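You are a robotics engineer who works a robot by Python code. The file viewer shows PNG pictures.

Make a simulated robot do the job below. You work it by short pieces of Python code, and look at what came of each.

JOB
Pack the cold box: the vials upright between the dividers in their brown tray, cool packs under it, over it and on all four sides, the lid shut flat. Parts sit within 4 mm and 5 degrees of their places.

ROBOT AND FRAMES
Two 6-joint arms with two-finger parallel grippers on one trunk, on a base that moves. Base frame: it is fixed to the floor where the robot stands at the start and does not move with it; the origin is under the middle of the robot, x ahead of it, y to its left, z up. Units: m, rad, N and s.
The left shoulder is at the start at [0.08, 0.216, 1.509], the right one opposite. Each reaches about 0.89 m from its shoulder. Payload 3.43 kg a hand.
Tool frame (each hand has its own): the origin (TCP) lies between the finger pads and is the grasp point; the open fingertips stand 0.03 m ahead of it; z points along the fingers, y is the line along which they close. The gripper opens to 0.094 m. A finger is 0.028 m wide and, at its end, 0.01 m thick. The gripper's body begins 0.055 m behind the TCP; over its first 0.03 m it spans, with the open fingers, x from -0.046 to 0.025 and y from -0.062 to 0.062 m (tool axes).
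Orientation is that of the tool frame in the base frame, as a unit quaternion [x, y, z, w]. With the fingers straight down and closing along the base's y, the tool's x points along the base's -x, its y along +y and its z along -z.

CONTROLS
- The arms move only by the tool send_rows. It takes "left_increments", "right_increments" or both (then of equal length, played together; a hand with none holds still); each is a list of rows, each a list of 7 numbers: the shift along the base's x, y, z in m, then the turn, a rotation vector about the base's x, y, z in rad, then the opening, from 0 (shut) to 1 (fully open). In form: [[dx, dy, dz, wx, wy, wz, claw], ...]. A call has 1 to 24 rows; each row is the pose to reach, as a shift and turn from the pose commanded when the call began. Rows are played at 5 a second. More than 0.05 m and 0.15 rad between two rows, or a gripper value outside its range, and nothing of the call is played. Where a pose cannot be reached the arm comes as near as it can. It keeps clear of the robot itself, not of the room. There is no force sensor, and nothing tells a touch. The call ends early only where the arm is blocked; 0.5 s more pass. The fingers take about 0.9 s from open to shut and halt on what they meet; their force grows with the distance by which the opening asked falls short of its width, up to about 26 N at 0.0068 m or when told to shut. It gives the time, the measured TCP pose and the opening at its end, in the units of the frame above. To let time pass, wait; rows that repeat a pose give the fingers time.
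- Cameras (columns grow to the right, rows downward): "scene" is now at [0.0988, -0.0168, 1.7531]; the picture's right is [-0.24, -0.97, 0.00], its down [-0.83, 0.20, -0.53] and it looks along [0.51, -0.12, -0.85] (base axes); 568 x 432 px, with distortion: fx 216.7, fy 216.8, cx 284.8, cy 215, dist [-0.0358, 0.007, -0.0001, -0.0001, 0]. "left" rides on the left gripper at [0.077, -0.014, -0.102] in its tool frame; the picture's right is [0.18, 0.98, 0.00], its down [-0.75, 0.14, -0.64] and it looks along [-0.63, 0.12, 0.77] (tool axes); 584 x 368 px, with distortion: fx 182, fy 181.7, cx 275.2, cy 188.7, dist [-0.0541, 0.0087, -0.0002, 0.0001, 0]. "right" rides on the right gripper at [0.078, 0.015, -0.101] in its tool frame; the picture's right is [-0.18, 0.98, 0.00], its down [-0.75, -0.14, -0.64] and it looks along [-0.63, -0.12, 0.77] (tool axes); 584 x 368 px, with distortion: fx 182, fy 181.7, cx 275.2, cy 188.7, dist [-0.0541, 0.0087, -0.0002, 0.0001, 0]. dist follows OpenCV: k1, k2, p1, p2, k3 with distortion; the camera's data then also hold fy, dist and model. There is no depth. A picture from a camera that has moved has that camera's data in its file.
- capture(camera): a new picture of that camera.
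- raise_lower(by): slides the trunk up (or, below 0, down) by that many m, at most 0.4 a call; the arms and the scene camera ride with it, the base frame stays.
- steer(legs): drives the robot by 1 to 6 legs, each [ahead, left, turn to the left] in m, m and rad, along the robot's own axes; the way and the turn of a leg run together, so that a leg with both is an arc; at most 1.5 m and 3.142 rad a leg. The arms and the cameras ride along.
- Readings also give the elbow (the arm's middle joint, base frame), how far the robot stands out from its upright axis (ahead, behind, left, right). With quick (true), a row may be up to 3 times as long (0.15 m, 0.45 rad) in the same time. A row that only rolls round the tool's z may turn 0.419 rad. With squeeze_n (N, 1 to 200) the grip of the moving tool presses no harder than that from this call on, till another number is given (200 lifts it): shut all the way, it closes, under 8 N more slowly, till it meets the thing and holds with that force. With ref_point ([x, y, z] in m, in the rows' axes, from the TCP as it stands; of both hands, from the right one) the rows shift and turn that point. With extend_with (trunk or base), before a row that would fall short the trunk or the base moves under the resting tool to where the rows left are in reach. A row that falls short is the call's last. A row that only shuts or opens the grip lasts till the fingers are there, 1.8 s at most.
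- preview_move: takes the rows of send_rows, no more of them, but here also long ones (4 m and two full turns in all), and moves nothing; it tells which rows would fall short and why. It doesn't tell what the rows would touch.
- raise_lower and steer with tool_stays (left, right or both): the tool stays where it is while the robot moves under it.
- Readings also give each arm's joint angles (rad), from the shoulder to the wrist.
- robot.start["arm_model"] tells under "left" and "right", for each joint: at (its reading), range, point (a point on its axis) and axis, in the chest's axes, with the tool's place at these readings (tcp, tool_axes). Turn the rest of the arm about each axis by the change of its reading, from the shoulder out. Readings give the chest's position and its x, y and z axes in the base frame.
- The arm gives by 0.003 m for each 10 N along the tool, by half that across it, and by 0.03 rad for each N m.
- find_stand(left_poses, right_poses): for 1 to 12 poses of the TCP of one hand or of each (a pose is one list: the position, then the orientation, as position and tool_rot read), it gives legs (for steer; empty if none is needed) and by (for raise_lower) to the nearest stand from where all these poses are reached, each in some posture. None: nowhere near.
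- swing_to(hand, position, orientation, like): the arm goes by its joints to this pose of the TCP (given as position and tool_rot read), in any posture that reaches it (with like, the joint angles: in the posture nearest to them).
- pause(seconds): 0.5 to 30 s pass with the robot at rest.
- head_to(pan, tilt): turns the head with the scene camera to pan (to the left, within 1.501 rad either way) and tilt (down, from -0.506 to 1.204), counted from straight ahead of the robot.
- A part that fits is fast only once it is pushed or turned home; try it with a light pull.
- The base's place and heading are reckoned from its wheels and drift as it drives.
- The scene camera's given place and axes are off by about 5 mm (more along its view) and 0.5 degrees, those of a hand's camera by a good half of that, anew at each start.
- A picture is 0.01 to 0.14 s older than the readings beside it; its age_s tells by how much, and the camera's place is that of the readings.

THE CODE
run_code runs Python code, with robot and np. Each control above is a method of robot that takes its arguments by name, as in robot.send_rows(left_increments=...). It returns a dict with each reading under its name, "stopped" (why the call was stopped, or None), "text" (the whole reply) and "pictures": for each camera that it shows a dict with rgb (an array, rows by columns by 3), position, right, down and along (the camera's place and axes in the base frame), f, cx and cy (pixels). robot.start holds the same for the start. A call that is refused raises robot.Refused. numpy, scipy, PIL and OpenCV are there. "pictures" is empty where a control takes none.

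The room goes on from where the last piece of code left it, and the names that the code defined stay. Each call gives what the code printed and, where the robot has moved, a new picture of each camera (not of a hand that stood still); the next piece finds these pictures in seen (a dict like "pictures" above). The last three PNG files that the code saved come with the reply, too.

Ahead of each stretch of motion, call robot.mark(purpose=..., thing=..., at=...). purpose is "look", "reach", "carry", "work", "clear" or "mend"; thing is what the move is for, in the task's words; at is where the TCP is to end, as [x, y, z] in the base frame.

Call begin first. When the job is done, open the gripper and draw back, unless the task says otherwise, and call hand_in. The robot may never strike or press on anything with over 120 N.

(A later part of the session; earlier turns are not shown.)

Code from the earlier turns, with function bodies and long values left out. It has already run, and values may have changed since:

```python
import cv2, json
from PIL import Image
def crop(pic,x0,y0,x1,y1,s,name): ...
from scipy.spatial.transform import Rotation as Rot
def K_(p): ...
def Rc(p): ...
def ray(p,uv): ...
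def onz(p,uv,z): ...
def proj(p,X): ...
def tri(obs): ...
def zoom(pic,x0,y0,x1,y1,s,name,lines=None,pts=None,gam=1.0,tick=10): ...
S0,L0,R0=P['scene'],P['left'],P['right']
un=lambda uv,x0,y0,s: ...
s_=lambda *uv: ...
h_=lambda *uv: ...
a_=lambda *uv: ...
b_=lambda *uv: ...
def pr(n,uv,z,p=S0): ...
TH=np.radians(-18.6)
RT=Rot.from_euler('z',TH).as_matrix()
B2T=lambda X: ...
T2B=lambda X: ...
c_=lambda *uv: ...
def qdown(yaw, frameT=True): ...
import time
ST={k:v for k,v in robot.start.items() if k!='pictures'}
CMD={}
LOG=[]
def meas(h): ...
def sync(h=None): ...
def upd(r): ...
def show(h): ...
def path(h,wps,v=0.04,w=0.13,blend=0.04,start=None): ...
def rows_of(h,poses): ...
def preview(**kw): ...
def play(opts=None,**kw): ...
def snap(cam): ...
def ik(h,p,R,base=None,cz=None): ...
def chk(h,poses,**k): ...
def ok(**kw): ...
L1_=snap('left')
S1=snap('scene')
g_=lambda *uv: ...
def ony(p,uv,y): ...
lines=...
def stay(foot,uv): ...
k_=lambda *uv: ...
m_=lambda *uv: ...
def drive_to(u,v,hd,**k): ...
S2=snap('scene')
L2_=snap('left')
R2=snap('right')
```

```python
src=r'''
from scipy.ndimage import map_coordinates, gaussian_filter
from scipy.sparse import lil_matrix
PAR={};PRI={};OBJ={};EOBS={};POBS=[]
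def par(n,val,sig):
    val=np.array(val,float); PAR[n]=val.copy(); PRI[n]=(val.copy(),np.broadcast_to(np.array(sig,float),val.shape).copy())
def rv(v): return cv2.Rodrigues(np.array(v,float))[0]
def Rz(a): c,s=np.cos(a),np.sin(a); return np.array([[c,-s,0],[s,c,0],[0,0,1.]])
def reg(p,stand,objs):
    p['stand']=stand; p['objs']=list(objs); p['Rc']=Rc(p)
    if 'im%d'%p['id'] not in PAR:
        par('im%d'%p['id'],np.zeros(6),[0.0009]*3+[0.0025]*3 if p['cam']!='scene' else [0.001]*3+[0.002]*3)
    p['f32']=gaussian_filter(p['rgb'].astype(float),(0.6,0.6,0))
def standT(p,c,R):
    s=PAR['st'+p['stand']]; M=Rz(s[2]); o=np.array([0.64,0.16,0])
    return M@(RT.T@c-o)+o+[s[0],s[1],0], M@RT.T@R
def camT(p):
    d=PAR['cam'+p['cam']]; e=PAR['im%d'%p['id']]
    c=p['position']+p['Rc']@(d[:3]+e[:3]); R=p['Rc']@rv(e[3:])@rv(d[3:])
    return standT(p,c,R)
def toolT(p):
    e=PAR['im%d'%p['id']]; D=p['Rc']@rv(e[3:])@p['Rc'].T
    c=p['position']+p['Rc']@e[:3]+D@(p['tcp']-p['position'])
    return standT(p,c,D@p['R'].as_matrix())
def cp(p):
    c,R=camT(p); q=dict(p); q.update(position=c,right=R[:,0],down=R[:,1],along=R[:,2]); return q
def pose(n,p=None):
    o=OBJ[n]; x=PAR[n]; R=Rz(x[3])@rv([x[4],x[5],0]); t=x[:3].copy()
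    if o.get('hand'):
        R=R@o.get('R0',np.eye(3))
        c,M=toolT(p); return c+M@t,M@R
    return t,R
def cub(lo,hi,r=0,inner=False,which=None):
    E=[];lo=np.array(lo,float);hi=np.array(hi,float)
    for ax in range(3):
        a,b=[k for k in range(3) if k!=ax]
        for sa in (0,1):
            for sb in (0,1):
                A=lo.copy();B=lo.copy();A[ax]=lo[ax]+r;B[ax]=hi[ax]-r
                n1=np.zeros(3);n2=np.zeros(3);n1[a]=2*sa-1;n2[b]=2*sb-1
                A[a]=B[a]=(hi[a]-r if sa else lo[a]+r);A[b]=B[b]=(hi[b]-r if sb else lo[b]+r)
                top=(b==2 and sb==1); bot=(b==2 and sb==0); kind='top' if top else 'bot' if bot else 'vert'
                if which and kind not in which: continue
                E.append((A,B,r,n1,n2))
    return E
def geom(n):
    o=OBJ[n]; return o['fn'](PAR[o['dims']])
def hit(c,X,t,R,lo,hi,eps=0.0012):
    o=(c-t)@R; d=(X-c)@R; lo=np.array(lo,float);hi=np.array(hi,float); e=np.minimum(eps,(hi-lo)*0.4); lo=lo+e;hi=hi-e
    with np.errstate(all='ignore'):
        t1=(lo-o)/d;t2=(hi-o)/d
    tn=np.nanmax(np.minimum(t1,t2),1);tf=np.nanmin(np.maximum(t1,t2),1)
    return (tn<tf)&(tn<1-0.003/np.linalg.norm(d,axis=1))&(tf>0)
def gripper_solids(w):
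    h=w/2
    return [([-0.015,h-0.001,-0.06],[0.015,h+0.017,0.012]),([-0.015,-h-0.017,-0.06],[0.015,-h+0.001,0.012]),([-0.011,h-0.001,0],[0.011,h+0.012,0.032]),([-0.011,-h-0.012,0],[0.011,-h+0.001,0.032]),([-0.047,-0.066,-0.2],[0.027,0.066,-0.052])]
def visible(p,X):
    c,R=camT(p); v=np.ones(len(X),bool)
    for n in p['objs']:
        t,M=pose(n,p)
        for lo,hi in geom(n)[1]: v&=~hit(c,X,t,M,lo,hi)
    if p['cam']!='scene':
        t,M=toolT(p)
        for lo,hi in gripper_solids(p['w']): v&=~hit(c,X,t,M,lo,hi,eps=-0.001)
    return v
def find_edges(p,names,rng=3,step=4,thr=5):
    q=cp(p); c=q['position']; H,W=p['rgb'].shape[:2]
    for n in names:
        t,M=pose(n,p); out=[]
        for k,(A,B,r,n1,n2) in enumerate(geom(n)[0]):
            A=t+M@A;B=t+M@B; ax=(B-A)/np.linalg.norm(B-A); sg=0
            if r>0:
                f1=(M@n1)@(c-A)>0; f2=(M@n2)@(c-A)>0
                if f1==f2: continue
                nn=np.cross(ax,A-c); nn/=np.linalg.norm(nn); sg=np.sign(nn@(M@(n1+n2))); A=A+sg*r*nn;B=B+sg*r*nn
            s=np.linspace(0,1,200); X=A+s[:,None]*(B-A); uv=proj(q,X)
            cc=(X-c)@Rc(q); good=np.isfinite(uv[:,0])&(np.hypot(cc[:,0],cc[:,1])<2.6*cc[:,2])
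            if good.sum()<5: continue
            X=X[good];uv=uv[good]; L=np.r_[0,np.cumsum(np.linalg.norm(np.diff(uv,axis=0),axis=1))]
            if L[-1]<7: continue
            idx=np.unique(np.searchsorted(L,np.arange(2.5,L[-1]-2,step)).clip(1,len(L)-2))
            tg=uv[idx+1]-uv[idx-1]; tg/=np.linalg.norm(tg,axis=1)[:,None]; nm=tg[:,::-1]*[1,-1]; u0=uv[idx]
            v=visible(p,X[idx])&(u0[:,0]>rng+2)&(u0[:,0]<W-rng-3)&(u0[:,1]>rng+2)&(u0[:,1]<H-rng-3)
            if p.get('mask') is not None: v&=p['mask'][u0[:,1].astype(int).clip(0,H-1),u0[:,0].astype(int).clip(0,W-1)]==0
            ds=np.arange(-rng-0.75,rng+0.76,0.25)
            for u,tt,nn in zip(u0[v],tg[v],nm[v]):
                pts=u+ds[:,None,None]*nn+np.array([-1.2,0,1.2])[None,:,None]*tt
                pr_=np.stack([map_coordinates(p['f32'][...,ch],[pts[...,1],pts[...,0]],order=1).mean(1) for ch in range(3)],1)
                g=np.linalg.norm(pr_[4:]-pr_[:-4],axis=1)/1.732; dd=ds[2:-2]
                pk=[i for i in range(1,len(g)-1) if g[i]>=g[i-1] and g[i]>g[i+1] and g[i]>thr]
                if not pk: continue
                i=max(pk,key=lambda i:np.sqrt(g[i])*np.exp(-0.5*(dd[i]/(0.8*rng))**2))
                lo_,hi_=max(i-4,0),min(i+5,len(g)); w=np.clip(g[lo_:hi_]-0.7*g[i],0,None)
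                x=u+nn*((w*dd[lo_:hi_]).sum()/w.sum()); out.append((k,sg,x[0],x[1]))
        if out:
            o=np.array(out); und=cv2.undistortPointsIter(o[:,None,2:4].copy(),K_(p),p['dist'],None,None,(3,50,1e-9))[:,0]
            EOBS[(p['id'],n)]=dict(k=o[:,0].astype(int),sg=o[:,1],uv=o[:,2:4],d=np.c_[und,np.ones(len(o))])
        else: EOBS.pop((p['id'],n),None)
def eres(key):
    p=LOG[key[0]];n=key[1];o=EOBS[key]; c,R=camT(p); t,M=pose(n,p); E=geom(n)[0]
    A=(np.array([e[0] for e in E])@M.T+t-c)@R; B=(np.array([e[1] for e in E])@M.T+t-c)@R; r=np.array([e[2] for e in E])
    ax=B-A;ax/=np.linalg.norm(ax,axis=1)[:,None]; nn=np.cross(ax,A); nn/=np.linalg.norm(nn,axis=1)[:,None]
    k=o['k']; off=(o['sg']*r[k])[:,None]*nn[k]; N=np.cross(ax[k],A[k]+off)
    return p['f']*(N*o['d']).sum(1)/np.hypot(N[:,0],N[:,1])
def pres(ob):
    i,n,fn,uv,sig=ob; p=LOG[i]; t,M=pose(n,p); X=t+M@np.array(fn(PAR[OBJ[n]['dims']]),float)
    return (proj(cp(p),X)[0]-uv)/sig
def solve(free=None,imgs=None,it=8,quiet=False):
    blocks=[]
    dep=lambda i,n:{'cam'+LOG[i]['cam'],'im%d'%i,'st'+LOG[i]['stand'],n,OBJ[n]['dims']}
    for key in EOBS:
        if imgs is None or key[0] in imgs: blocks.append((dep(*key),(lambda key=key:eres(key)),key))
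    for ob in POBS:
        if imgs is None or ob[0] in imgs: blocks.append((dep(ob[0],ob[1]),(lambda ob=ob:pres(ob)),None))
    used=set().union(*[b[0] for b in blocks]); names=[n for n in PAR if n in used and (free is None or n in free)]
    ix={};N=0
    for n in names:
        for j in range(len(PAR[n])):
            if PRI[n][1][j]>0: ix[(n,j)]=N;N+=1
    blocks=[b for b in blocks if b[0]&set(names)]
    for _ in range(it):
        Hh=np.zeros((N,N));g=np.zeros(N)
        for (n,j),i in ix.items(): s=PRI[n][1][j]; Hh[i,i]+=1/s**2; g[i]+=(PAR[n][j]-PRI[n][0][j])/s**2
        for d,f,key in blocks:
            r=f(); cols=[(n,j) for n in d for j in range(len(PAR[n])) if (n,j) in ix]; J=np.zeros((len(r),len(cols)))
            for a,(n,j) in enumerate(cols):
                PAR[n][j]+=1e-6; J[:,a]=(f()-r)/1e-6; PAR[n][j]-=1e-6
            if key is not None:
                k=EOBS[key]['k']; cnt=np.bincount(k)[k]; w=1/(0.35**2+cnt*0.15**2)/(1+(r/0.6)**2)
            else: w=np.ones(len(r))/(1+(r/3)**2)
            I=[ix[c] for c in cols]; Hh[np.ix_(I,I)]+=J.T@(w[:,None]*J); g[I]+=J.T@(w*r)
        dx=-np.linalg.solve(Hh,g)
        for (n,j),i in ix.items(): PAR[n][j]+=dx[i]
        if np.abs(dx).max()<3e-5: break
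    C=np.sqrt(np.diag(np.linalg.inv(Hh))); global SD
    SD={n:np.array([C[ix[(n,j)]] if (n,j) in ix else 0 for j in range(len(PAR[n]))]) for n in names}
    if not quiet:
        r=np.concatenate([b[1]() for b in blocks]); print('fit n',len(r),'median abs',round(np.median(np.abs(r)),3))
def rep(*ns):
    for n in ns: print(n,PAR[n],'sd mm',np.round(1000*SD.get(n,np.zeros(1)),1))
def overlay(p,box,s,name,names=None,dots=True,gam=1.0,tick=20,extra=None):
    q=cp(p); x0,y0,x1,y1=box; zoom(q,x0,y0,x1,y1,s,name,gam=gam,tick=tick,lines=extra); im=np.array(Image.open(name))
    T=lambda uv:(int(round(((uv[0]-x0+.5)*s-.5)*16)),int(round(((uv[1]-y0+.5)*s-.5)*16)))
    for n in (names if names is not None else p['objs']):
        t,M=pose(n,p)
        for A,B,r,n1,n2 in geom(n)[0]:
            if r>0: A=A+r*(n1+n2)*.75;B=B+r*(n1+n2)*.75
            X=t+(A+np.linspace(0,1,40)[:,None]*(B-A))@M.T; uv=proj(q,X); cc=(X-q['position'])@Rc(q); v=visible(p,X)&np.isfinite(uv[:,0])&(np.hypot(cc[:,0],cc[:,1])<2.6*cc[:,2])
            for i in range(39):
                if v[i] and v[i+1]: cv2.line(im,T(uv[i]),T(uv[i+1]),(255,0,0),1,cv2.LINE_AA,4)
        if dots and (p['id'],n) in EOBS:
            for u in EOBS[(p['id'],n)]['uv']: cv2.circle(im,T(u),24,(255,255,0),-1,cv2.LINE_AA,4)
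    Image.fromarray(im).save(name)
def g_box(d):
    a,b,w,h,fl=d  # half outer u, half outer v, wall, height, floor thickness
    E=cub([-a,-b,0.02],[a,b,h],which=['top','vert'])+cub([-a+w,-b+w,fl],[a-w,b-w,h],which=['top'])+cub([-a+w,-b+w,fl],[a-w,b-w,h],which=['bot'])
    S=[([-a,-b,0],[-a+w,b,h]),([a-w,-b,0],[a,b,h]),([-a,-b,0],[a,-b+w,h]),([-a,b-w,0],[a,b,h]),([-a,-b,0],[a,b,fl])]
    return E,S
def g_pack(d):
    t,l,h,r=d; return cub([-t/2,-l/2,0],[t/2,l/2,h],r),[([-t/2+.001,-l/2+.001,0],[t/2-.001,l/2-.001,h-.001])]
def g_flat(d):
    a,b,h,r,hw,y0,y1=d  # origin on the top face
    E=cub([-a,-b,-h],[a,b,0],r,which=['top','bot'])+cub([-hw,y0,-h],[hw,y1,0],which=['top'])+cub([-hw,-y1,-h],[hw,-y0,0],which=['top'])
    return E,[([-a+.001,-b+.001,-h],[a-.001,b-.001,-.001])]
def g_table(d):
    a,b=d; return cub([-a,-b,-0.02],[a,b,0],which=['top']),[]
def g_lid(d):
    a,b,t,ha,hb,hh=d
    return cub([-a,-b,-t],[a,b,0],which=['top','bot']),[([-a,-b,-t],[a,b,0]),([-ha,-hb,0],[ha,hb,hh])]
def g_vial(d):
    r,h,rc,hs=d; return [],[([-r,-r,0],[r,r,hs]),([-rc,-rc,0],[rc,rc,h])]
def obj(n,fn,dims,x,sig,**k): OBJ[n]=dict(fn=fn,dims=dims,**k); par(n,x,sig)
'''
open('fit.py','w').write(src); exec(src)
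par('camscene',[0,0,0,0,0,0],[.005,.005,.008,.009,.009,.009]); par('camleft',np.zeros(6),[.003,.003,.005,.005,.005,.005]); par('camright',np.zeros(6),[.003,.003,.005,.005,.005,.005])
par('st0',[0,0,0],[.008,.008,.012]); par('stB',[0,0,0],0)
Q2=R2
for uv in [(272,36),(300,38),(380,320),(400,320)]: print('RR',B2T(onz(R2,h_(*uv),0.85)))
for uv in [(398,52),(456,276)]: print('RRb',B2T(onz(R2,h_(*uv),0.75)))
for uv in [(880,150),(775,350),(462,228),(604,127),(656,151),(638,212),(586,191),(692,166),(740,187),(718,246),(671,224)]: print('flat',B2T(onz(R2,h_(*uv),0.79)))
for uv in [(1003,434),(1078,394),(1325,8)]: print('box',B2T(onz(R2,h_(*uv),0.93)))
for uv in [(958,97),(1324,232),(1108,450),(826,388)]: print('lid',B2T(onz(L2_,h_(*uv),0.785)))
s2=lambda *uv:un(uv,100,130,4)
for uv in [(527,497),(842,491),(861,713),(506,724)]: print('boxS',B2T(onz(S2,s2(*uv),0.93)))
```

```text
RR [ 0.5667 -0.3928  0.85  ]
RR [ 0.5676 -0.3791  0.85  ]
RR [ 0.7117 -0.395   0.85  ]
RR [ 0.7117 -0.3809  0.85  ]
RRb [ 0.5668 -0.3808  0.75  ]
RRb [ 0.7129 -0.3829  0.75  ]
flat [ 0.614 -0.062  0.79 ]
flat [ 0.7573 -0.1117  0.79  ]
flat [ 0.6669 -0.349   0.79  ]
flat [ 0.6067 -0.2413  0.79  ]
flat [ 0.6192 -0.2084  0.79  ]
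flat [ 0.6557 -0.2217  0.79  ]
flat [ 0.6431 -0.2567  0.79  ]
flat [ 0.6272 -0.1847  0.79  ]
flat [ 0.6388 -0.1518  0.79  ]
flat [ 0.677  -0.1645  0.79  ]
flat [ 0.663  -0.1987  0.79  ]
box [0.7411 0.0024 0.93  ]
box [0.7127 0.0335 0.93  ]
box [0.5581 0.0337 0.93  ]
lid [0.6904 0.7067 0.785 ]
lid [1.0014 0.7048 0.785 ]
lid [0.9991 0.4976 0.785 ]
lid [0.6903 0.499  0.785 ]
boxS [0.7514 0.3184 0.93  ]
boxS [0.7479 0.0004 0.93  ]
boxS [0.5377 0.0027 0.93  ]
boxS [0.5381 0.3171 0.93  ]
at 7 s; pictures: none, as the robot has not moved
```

```python
FL=[.02,.02,.02,.06,0,0]
par('dbox',[0.1065,0.159,0.03,0.18,0.03],[.01,.01,.004,.015,.01]); obj('box',g_box,'dbox',[0.639,0.160,0.75,0,0,0],[.02,.02,0,.03,0,0])
par('dtab',[0.375,0.6],.02); obj('table',g_table,'dtab',[0.852,0.158,0.75,0,0,0],[.02,.02,.01,.03,0,0])
par('dshort',[0.017,0.147,0.10,0.003],[.005,.01,.01,0]); par('dlong',[0.017,0.21,0.10,0.003],[.005,.01,.01,0])
ZT=[.02,.02,.001,.08,0,0]
obj('pFL',g_pack,'dshort',[0.507,0.494,0.75,0,0,0],ZT); obj('pRR',g_pack,'dshort',[0.639,-0.389,0.75,np.pi/2,0,0],ZT)
obj('pR',g_pack,'dlong',[0.829,-0.25,0.75,0,0,0],ZT); obj('pBL',g_pack,'dlong',[1.022,0.311,0.75,np.radians(63.5),0,0],ZT)
par('dflat',[0.075,0.127,0.018,0.003,0.0195,0.0125,0.048],[.005,.005,.004,0,.004,.004,.004]); obj('f2',g_flat,'dflat',[0.641,-0.204,0.788,np.radians(-20),0,0],FL)
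par('dlid',[0.155,0.104,0.02,0.04,0.012,0.025],[.01,.01,.005,0,0,0]); obj('lid',g_lid,'dlid',[0.845,0.602,0.785,0,0,0],FL)
par('dvial',[0.021,0.093,0.011,0.07],0)
for n,(u,v) in dict(v1=(1.163,0.295),v2=(0.962,0.432),v3=(0.851,0.4065),v4=(0.722,0.443),v5=(0.574,0.611),v6=(0.579,0.438),v7=(0.928,-0.292),v8=(0.984,-0.388)).items(): obj(n,g_vial,'dvial',[u,v,0.75,0,0,0],[.02,.02,0,0,0,0])
SC=['box','table','pFL','pRR','pR','pBL','f2','lid']+['v%d'%i for i in range(1,9)]
def armmask(p,polys):
    m=np.zeros(p['rgb'].shape[:2],np.uint8)
    for q in polys: cv2.fillPoly(m,[np.array(q,np.int32)],1)
    p['mask']=m
for p in (L0,R0,L1_,S1): reg(p,'0',SC)
for p in (S2,L2_,R2): reg(p,'B',SC)
armmask(S1,[[(345,270),(355,245),(378,218),(395,210),(415,230),(400,320),(345,320)]])
armmask(S2,[[(346,262),(362,232),(380,213),(400,210),(415,230),(420,330),(350,330)],[(0,260),(150,280),(140,305),(200,340),(240,322),(320,312),(568,310),(568,432),(0,432)]])
PAR['camscene'][3:]=[0.0065,-0.005,0]
IM=[L0,R0,L1_,S1,S2,L2_,R2]
for rng in (4,3,2,1.5):
    for p in IM: find_edges(p,SC,rng=rng)
    solve()
rep('camscene','camleft','camright','st0','box','dbox','table','dtab','pFL','pRR','dshort','pR','pBL','dlong','f2','dflat','lid','dlid')
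overlay(R2,(90,0,584,260),3,'a.png'); overlay(S2,(135,175,420,335),5,'b.png'); overlay(L0,(0,0,480,240),3,'c.png')
```

```text
Traceback (most recent call last):
  File "code12", line 25, in <module>
    for p in IM: find_edges(p,SC,rng=rng)
                 ~~~~~~~~~~^^^^^^^^^^^^^^
KeyError: 'w'
at 7 s; pictures: none, as the robot has not moved
```

```python
L0['w']=R0['w']=0.0942
t0=time.time()
for rng in (4,3,2,1.5):
    for p in IM: find_edges(p,SC,rng=rng)
    solve()
print(time.time()-t0)
rep('camscene','camleft','camright','st0','box','dbox','table','dtab','pFL','pRR','dshort','pR','pBL','dlong','f2','dflat','lid','dlid')
overlay(R2,(90,0,584,260),3,'a.png'); overlay(S2,(135,175,420,335),5,'b.png'); overlay(L0,(0,0,480,240),3,'c.png')
```

```text
fit n 2479 median abs 0.181
fit n 2559 median abs 0.14
fit n 2567 median abs 0.135
fit n 2541 median abs 0.135
20.05014944076538
camscene [ 0.0028  0.0048  0.0052 -0.0033  0.0042  0.0014] sd mm [2.1 1.9 3.5 2.  2.2 2.6]
camleft [-0.0011 -0.0024  0.002   0.0005 -0.0006  0.0017] sd mm [1.2 1.1 1.8 1.7 2.1 2.4]
camright [-0.0007  0.0005  0.0007  0.001  -0.0005 -0.0028] sd mm [2.1 1.6 2.2 2.  2.3 2.4]
st0 [ 0.0001 -0.0011 -0.0006] sd mm [1.5 1.3 1.6]
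box [ 0.636   0.1534  0.75   -0.0071  0.      0.    ] sd mm [1.5 1.4 0.  2.9 0.  0. ]
dbox [0.1045 0.156  0.0284 0.1838 0.0287] sd mm [0.4 0.5 0.2 1.  0.9]
table [ 0.8426  0.1516  0.7487 -0.0062  0.      0.    ] sd mm [1.5 1.5 0.9 2.7 0.  0. ]
dtab [0.3714 0.602 ] sd mm [1.3 1.9]
pFL [0.5059 0.4913 0.7504 0.0014 0.     0.    ] sd mm [1.5 1.4 0.7 3.8 0.  0. ]
pRR [ 0.641  -0.3905  0.7504  1.5629  0.      0.    ] sd mm [2.6 2.8 0.9 5.6 0.  0. ]
dshort [0.0187 0.1468 0.1009 0.003 ] sd mm [0.3 0.6 0.7 0. ]
pR [ 0.8229 -0.2486  0.7501  0.0049  0.      0.    ] sd mm [2.2 2.4 0.8 4.9 0.  0. ]
pBL [1.0131 0.3034 0.7494 1.1438 0.     0.    ] sd mm [1.4 1.4 0.8 5.2 0.  0. ]
dlong [0.0192 0.2072 0.1011 0.003 ] sd mm [0.8 1.2 1.1 0. ]
f2 [ 0.6427 -0.2059  0.7915 -0.3439  0.      0.    ] sd mm [2.2 2.2 0.9 3.3 0.  0. ]
dflat [0.0748 0.1265 0.0408 0.003  0.0199 0.0121 0.0481] sd mm [0.3 0.5 0.8 0.  0.1 0.2 0.2]
lid [ 0.8419  0.6024  0.7825 -0.0025  0.      0.    ] sd mm [1.2 1.3 0.9 3.  0.  0. ]
dlid [0.1563 0.1045 0.0208 0.04   0.012  0.025 ] sd mm [0.6 0.4 0.4 0.  0.  0. ]
at 7 s; pictures: a.png, b.png, c.png
```

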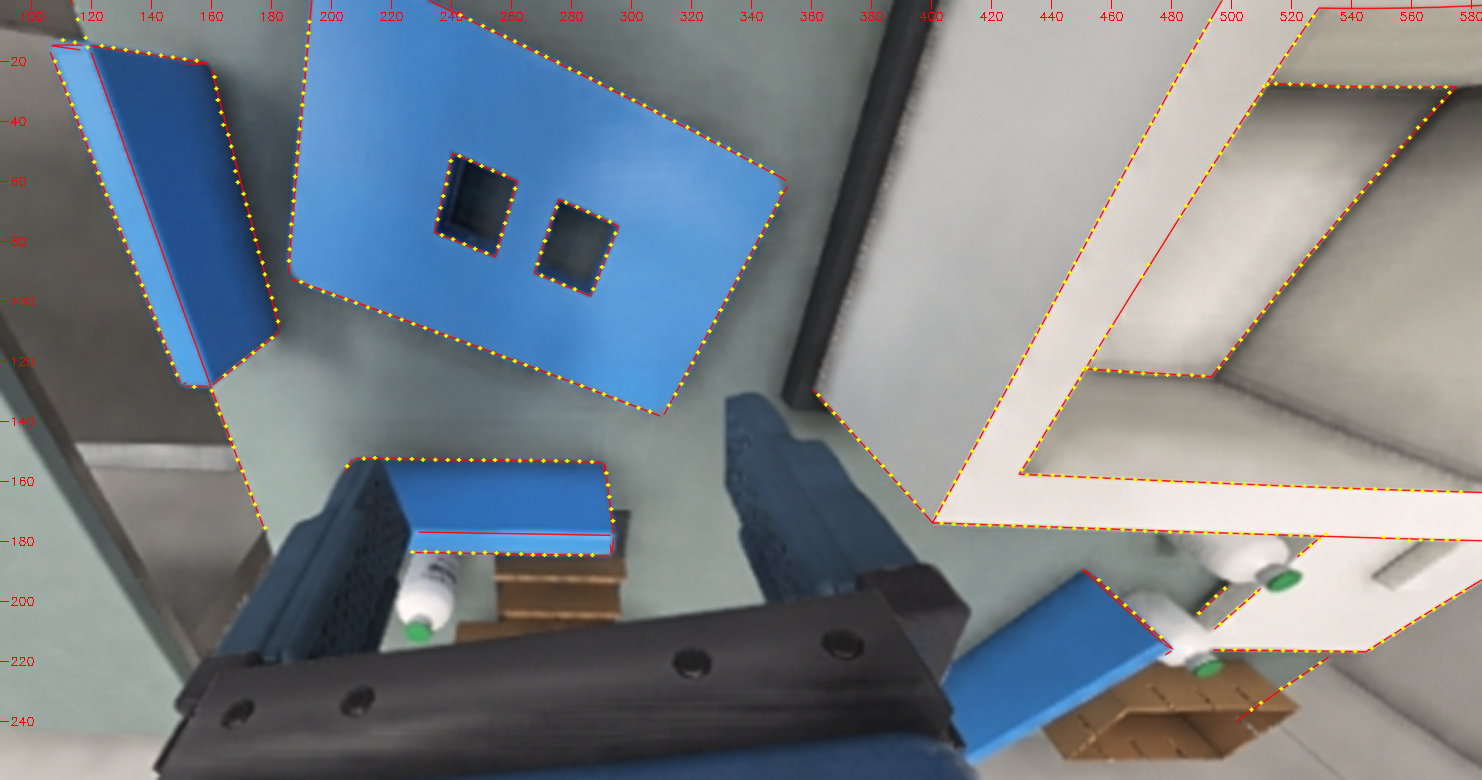

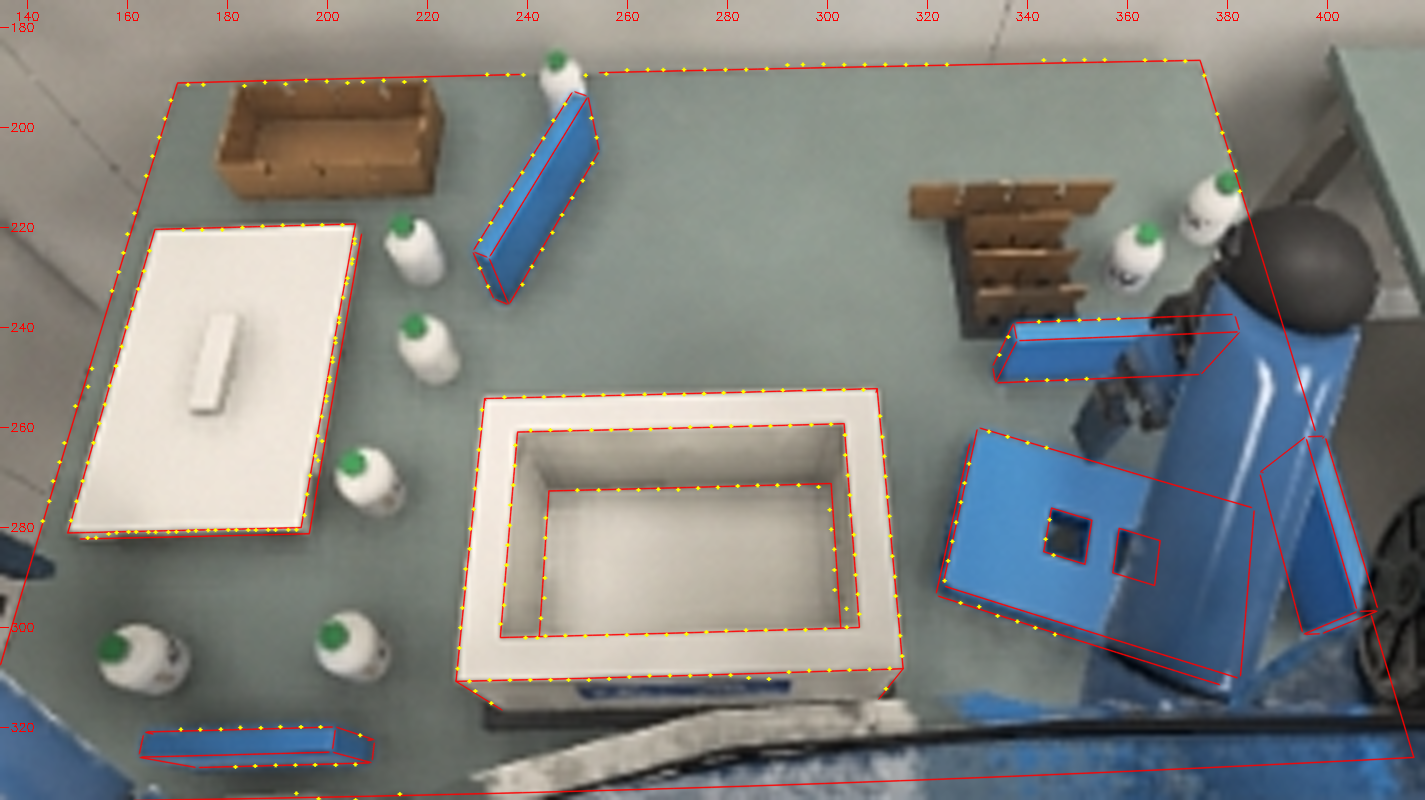

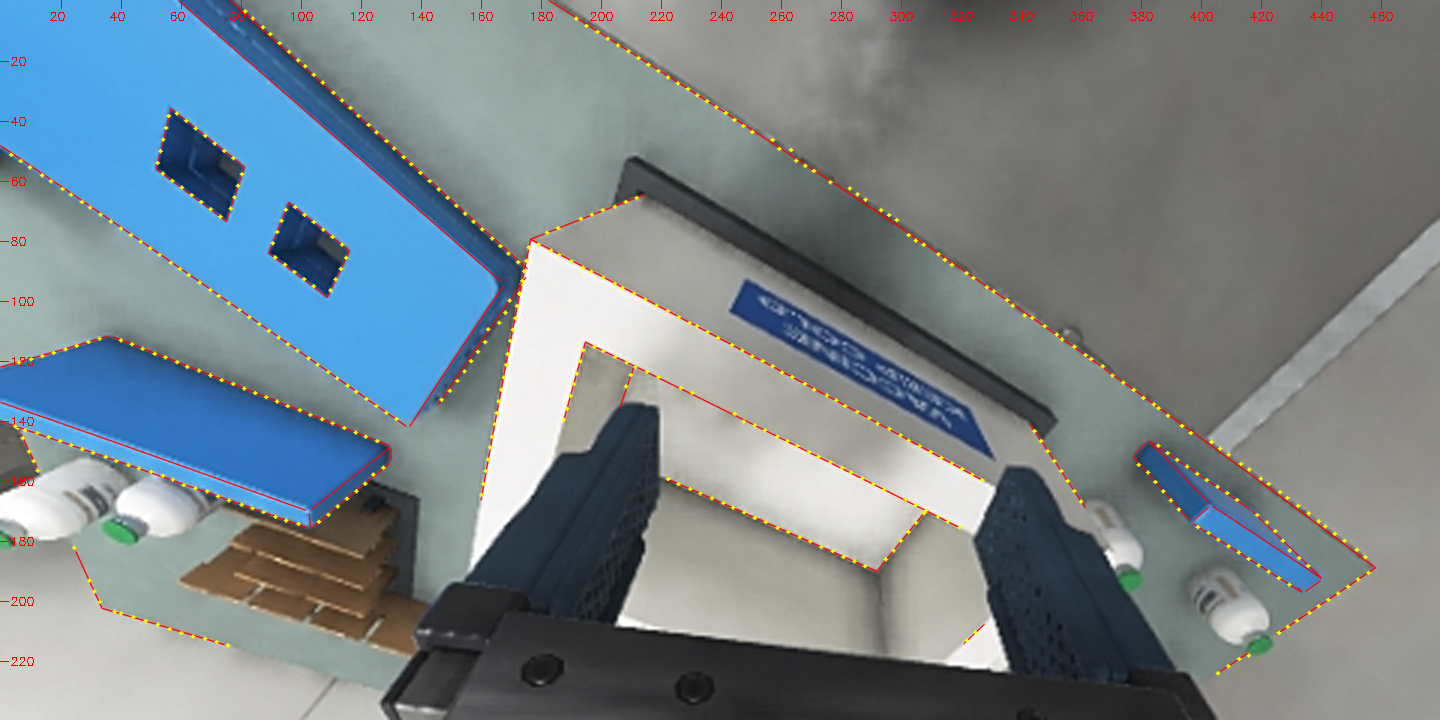

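```python
def toolcam(p):
    q=cp(p); t,M=toolT(p); r=dict(q); r['position']=(q['position']-t)@M
    for k in ('right','down','along'): r[k]=q[k]@M
    return r
def fl(w,sgn):
    h=sgn*w/2; L=[]
    for z in (0.03,0.02,0.01,0,-0.02,-0.04): L.append(([-0.014,h,z],[0.014,h,z],(255,255,0)))
    for x in (-0.014,0,0.014): L.append(([x,h,0.03],[x,h,-0.05],(255,0,0)))
    L.append(([0.014,h,0.03],[0.014,h+sgn*0.01,0.03],(0,255,0)));L.append(([0.014,h+sgn*0.015,0.03],[0.014,h+sgn*0.015,-0.05],(0,255,0)))
    return L
zoom(toolcam(L1_),130,120,420,240,5,'a.png',lines=fl(0.0942,1)+fl(0.0942,-1),gam=0.5)
zoom(toolcam(L1_),130,120,420,240,5,'b.png',gam=0.5)
zoom(S1,60,255,170,320,10,'c.png',gam=0.7)
```

```text
at 7 s; pictures: a.png, b.png, c.png
```

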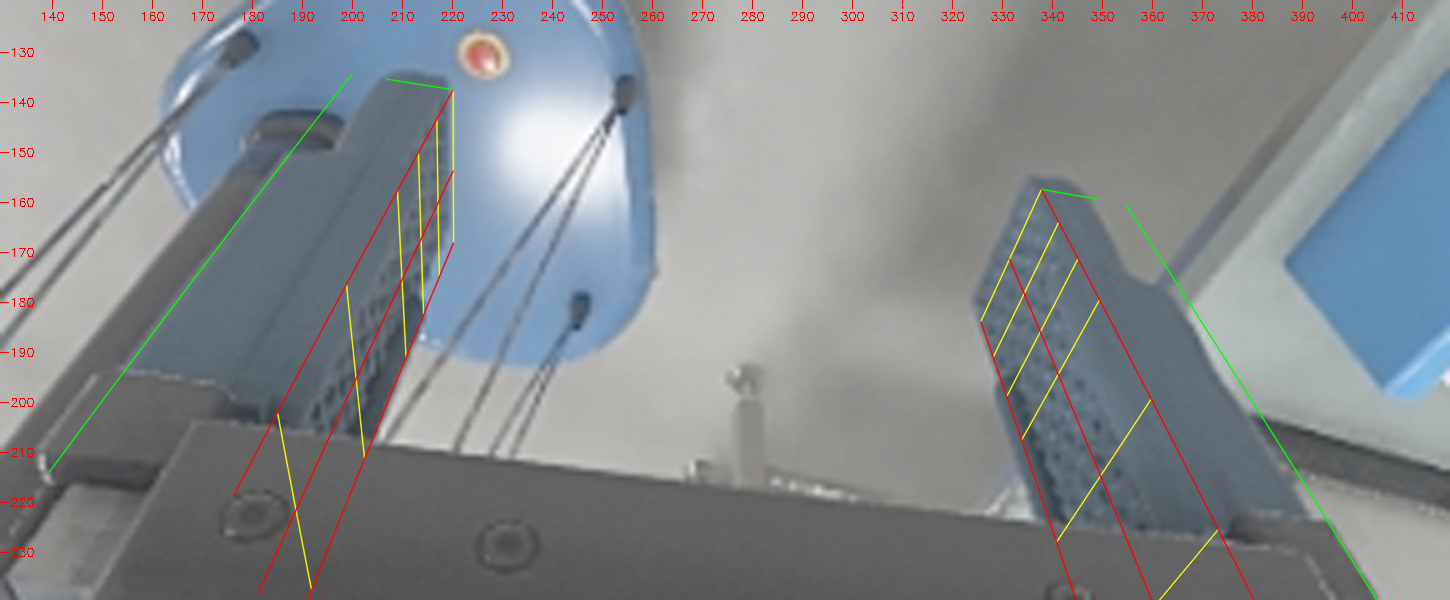

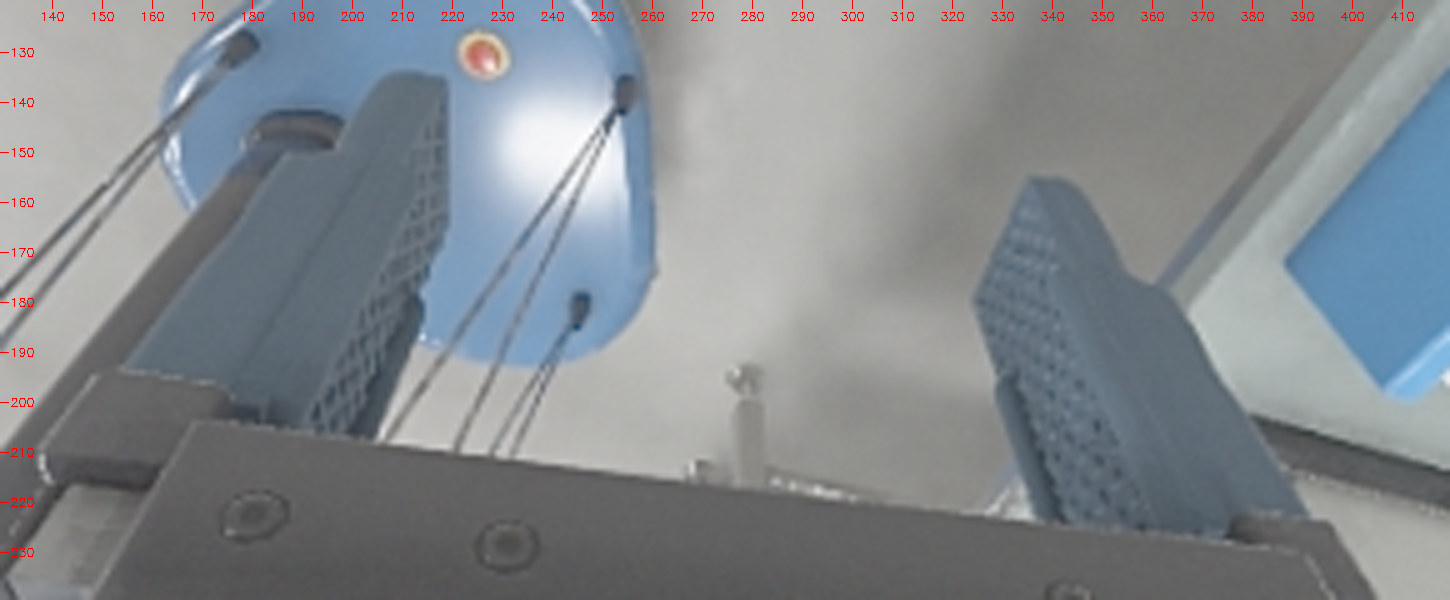

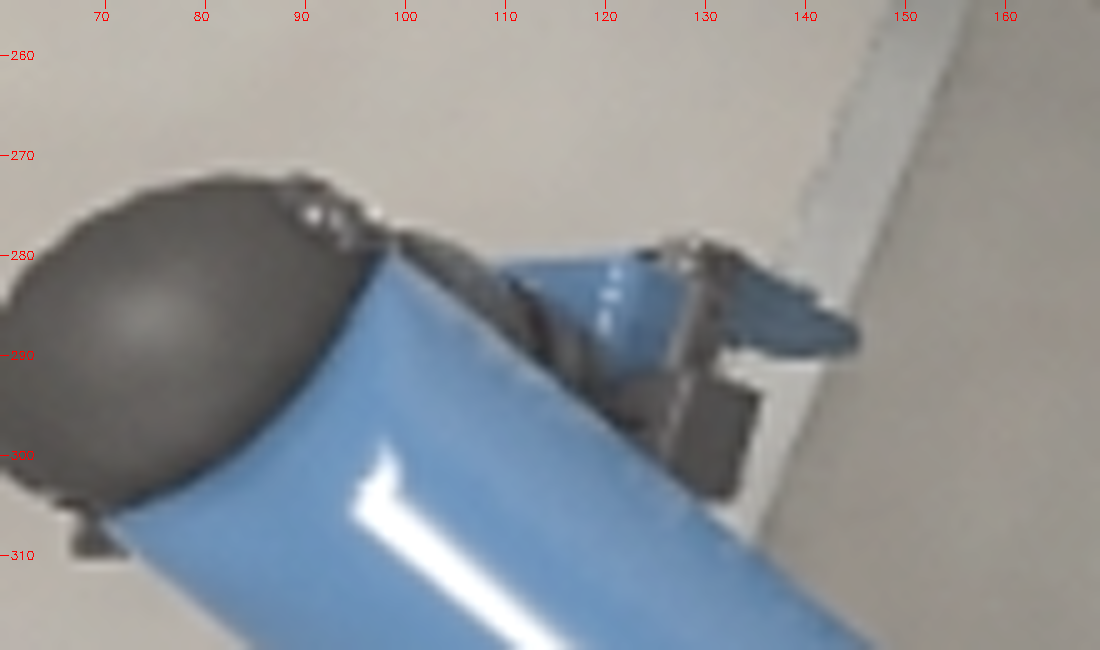

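```python
def multi(items,name,cols=2):
    ims=[]
    for it in items:
        p,box,s=it[:3]; k=it[3] if len(it)>3 else {}
        zoom(p,*box,s,'_t.png',**k); ims.append(np.array(Image.open('_t.png')))
    h=max(i.shape[0] for i in ims);w=max(i.shape[1] for i in ims); rows=int(np.ceil(len(ims)/cols))
    o=np.zeros((h*rows,w*cols,3),np.uint8)
    for j,i in enumerate(ims): o[(j//cols)*h:(j//cols)*h+i.shape[0],(j%cols)*w:(j%cols)*w+i.shape[1]]=i
    import os; os.remove('_t.png'); Image.fromarray(o).save(name)
k=dict(gam=0.5)
multi([(L1_,(190,126,235,186),10,k),(L1_,(315,145,360,205),10,k),(L0,(190,126,235,186),10,k),(R0,(190,143,235,203),10,k),(R0,(320,123,365,183),10,k),(R2,(320,123,365,183),10,k)],'a.png',3)
```

```text
at 7 s; pictures: a.png
```

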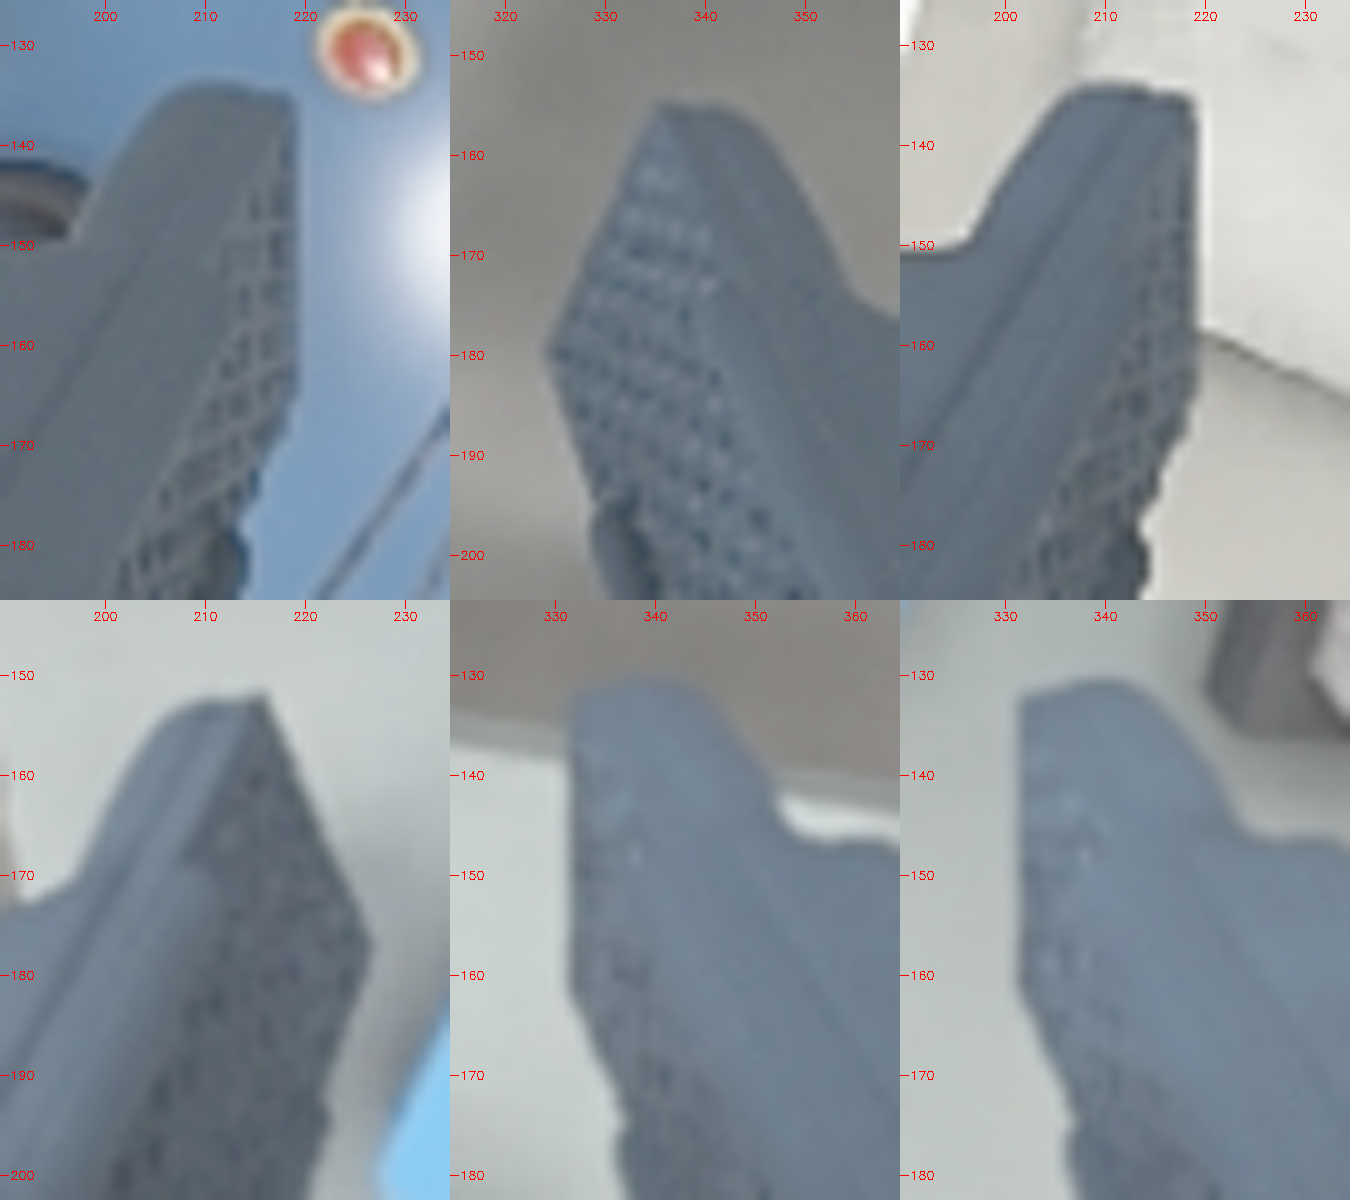

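```python
par('dtip',[0.0135,0.030,0.0471],[0.001,0.0007,0.0003]); obj('tip',lambda d:([],[]),'dtip',np.zeros(6),0,hand=True)
for p,pts in ((L1_,[(1,-1,219.0,134.9),(-1,-1,219.3,164.7),(1,1,335.2,154.6),(-1,1,323.9,179.7)]),(R2,[(1,-1,216.0,151.8),(-1,-1,226.9,177.2),(1,1,331.3,132.1),(-1,1,331.3,161.5)])):
    for sx,sy,a,b in pts: POBS.append((p['id'],'tip',(lambda d,sx=sx,sy=sy:[sx*d[0],sy*d[2],d[1]]),np.array([a,b]),0.35))
solve()
rep('camscene','camleft','camright','dtip','st0','box','dbox','table','f2','dflat','dshort','dlong')
print([np.round(pres(o)*.35,2) for o in POBS])
print(toolcam(L1_)['position'],toolcam(R2)['position'])
# gripper outline from the start scene picture and the hand picture
tc=toolcam(R2)
def onx(p,uv,x):
    d=ray(p,uv); t=(x-p['position'][0])/d[0]; return p['position']+t*d
for uv in [(358,660),(1015,610),(400,562),(945,492),(355,685),(1025,625),(255,870),(1160,850)]: print(uv,onx(tc,h_(*uv),0.02),onx(tc,h_(*uv),0.025))
def gl(p,t,M):
    L=[]
    for lo,hi,c in [([-0.046,-0.062,-0.085],[0.025,0.062,-0.055],(255,0,0)),([0.075,-0.027,-0.122],[0.1,-0.002,-0.097],(0,255,0))]:
        for A,B,*_ in cub(lo,hi): L.append((t+M@A,t+M@B,c))
    L.append((t+M@np.array([0,0,0.03]),t+M@np.array([0,0,-0.205]),(255,255,0)))
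    return L
tl,Ml=toolT(L0); tr,Mr=toolT(R2); reg(S0,'0',SC)
multi([(cp(S0),(240,160,300,230),9,dict(lines=gl(S0,tl,Ml),gam=0.6)),(cp(S0),(240,160,300,230),9,dict(gam=0.6)),(cp(S2),(340,210,400,280),9,dict(lines=gl(S2,tr,Mr),gam=0.6)),(cp(S2),(340,210,400,280),9,dict(gam=0.6))],'a.png')
zoom(cp(R0),440,240,584,368,7,'b.png',lines=gl(R0,tl,Ml),gam=0.6)
```

```text
fit n 2557 median abs 0.14
camscene [ 0.0019  0.0031  0.0054 -0.0032  0.0047  0.0012] sd mm [1.6 1.7 1.7 2.  1.9 1.8]
camleft [ 0.0001 -0.0001  0.002   0.0008  0.0001  0.0021] sd mm [0.3 0.5 0.9 1.7 1.6 1.5]
camright [-0.0004  0.0031  0.0007  0.0008 -0.0009 -0.0025] sd mm [0.3 0.5 0.9 2.  1.9 1.6]
dtip [0.0134 0.031  0.0469] sd mm [0.1 0.6 0.2]
st0 [ 0.0004 -0.0019 -0.0005] sd mm [0.9 1.  1.6]
box [ 0.6378  0.1535  0.75   -0.007   0.      0.    ] sd mm [0.8 0.8 0.  1.8 0.  0. ]
dbox [0.1045 0.1559 0.0284 0.185  0.0299] sd mm [0.2 0.3 0.1 0.7 0.8]
table [ 0.8444  0.1514  0.7498 -0.006   0.      0.    ] sd mm [1.  0.9 0.8 1.5 0.  0. ]
f2 [ 0.6445 -0.2058  0.7926 -0.3438  0.      0.    ] sd mm [1.  0.9 0.8 2.3 0.  0. ]
dflat [0.0748 0.1265 0.0407 0.003  0.0199 0.0121 0.0481] sd mm [0.2 0.3 0.8 0.  0.1 0.1 0.2]
dshort [0.0186 0.147  0.1014 0.003 ] sd mm [0.3 0.5 0.6 0. ]
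dlong [0.0186 0.208  0.102  0.003 ] sd mm [0.8 1.  1.  0. ]
[array([0.08, 0.04]), array([-0.05, -0.42]), array([0.04, 0.12]), array([0.06, 0.44]), array([-0.13, -0.13]), array([0.05, 0.04]), array([0.19, 0.1 ]), array([-0.12,  0.11])]
[ 0.0766 -0.0157 -0.1008] [ 0.0757  0.0149 -0.1028]
(358, 660) [ 0.02   -0.0476 -0.0696] [ 0.025  -0.042  -0.0726]
(1015, 610) [ 0.02    0.0465 -0.0712] [ 0.025   0.0436 -0.074 ]
(400, 562) [ 0.02   -0.0507 -0.0499] [ 0.025  -0.0448 -0.0546]
(945, 492) [ 0.02    0.0467 -0.0491] [ 0.025   0.0439 -0.054 ]
(355, 685) [ 0.02   -0.0456 -0.0737] [ 0.025  -0.0402 -0.0763]
(1025, 625) [ 0.02    0.0466 -0.0734] [ 0.025   0.0437 -0.076 ]
(255, 870) [ 0.02   -0.0456 -0.0953] [ 0.025  -0.0402 -0.096 ]
(1160, 850) [ 0.02    0.0466 -0.0957] [ 0.025   0.0438 -0.0963]
at 7 s; pictures: a.png, b.png
```

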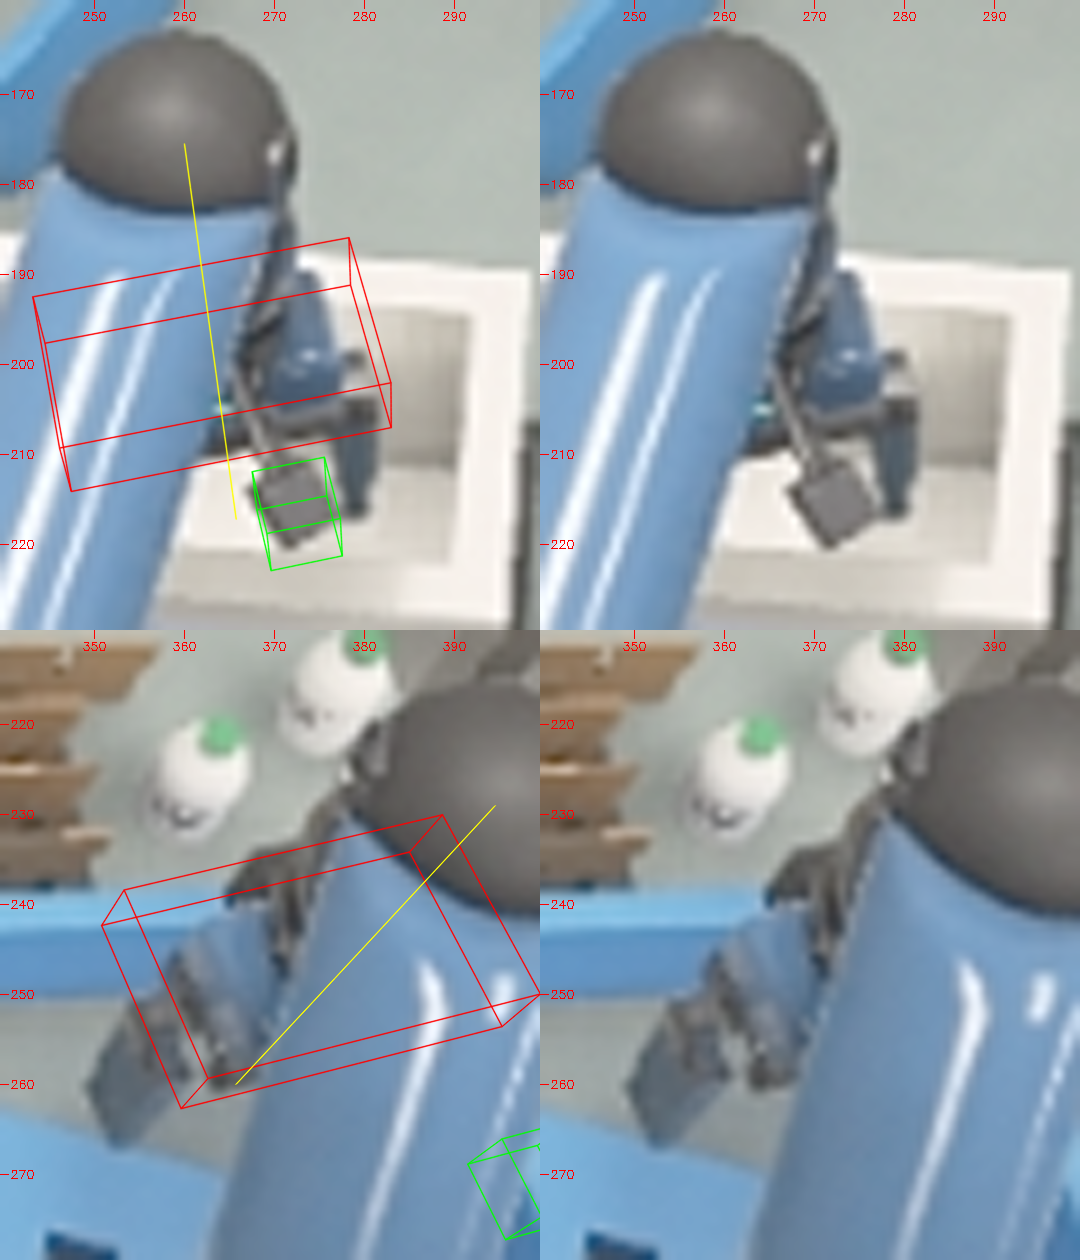

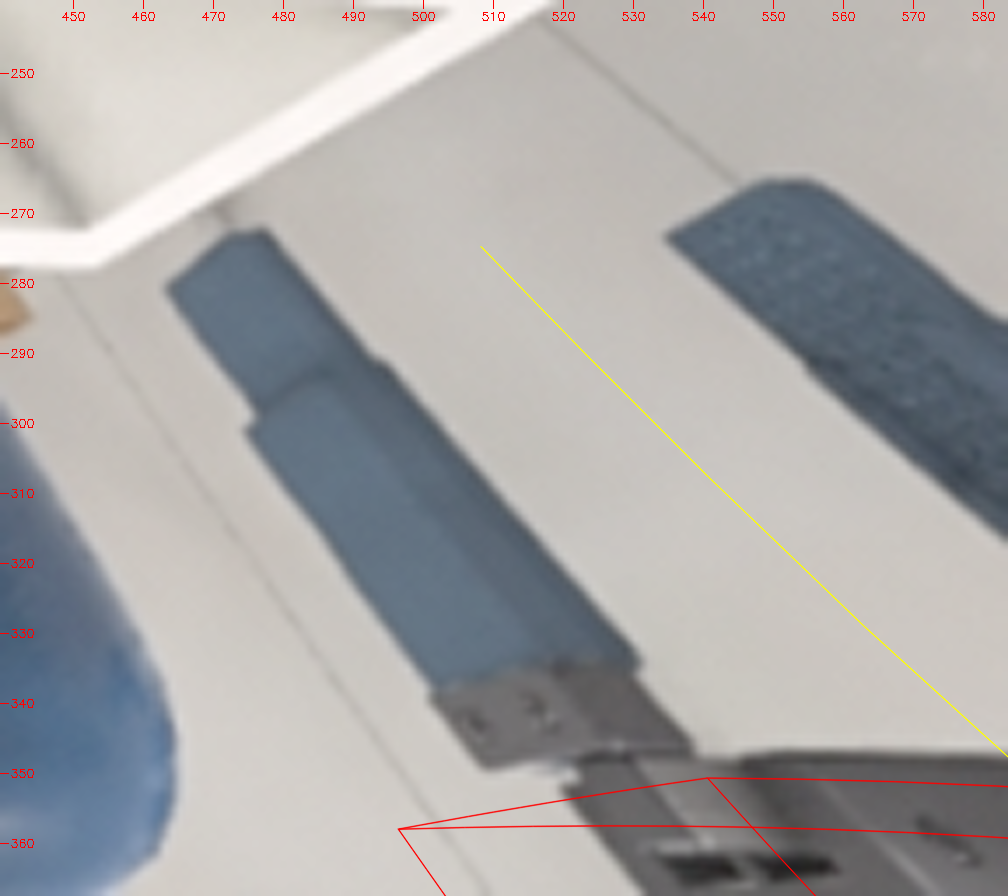

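```python
STAND='B'
DOWN=Rot.from_quat([0,1,0,0])
def W2O(X,R=None):
    s=PAR['st'+STAND]; M=Rz(s[2]); o=np.array([0.64,0.16,0])
    x=RT@(M.T@(np.array(X,float)-o-[s[0],s[1],0])+o)
    return x if R is None else (x,Rot.from_matrix(RT@M.T@R))
def O2W(p,R): return standT(dict(stand=STAND),p,R.as_matrix())
def ori(yaw,pitch=0,roll=0): return (Rot.from_euler('ZYX',[yaw,pitch,roll],degrees=True)*DOWN).as_matrix()
def WP(tip,R,g=None,v=None):
    """waypoint from the place of the fingertips' middle (world) and the tool's rotation"""
    p,Rr=W2O(np.array(tip,float)-0.03*R[:,2],R)
    return (p,Rr,g) if v is None else (p,Rr,g,v)
def tipW(h,src='cmd'):
    p,R=O2W(*(CMD[h] if src=='cmd' else meas(h))); return p+0.03*R[:,2],R
def ypr(R): return np.round((Rot.from_matrix(R)*DOWN.inv()).as_euler('ZYX',degrees=True),2)
ERR={'left':[],'right':[]}
def show(h):
    t,R=tipW(h,'meas'); tc,Rcm=tipW(h); e=np.r_[t-tc,Rot.from_matrix(R@Rcm.T).as_rotvec()]; ERR[h].append(e)
    print(h,'tip',t,'ypr',ypr(R),'w',ST[h+'_gripper_width'],'| err mm,mrad',np.round(1000*e,1),'| q',ST[h+'_joint angles'],'chest',ST['chest position'][2],'t',ST['t'])
def go(h,wps,purpose=None,thing=None,opts=None,dry=False,**k):
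    pl=path(h,wps,**k); chk(h,pl)
    if not ok(**{h:pl}): raise RuntimeError('not in reach')
    if dry: return pl
    if purpose: robot.mark(purpose=purpose,thing=thing,at=[float(x) for x in pl[-1][0]])
    return play(opts=opts,**{h:pl})
def look(cam,objs,fit,free=(),rngs=(4,2.5,1.5),quiet=False):
    p=snap(cam); reg(p,STAND,objs)
    for rng in rngs:
        find_edges(p,fit,rng=rng); solve(free=['im%d'%p['id']]+list(free),imgs=[p['id']],quiet=quiet or rng!=rngs[-1])
    return p
CL=lambda w:w/0.0942
f=PAR['f2']; Rg=ori(np.degrees(f[3]),10.5)
go('right',[WP([f[0],f[1],0.86],Rg,CL(0.044)),WP([f[0],f[1],0.825],Rg,None,0.025)],'reach','flat cool pack for the bottom')
R3=look('right',SC,['f2','box','pRR','pR','table'])
solve(); rep('im%d'%R3['id'],'camright','f2','dflat','box','dbox','table','pRR','pR')
overlay(R3,(0,0,584,300),2.5,'a.png')
```

```text
chk right n 7 reach min 0.152 bend max 1.968 q3 max 2.19 roll 0.17 0.57 az -0.72 -0.64 elbow z min 1.145
PREVIEW every row is in reach
right tip [ 0.6466 -0.2046  0.8236] ypr [-19.78  10.64  -0.18] w 0.0439 | err mm,mrad [ 2.1  1.2 -1.4 -2.1  3.3 -0.9] | q [0.712, -0.18, 0.0, 1.581, -0.031, -1.583, -0.159] chest 1.5082 t 9.0
fit n 309 median abs 0.293
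fit n 2866 median abs 0.142
im8 [ 0.0001  0.0001  0.0018  0.0005  0.0011 -0.0007] sd mm [0.6 0.6 0.5 1.9 1.6 1.5]
camright [-0.0004  0.003   0.0016  0.0012 -0.0006 -0.0026] sd mm [0.3 0.5 0.8 1.7 1.5 1.5]
f2 [ 0.6439 -0.2053  0.7929 -0.3424  0.      0.    ] sd mm [0.7 0.7 0.7 1.8 0.  0. ]
dflat [0.0743 0.1267 0.0416 0.003  0.02   0.0121 0.0481] sd mm [0.2 0.3 0.7 0.  0.1 0.1 0.1]
box [ 0.6374  0.1536  0.75   -0.0075  0.      0.    ] sd mm [0.6 0.7 0.  1.6 0.  0. ]
dbox [0.1044 0.1559 0.0284 0.1849 0.03  ] sd mm [0.2 0.3 0.1 0.7 0.8]
table [ 0.8436  0.1516  0.75   -0.007   0.      0.    ] sd mm [0.9 0.8 0.7 1.3 0.  0. ]
pRR [ 0.6422 -0.3903  0.7511  1.5635  0.      0.    ] sd mm [0.9 0.9 0.7 4.5 0.  0. ]
pR [ 0.8242 -0.2485  0.7504  0.0046  0.      0.    ] sd mm [0.9 0.9 0.8 4.3 0.  0. ]
at 9 s; pictures: scene, right, a.png
```

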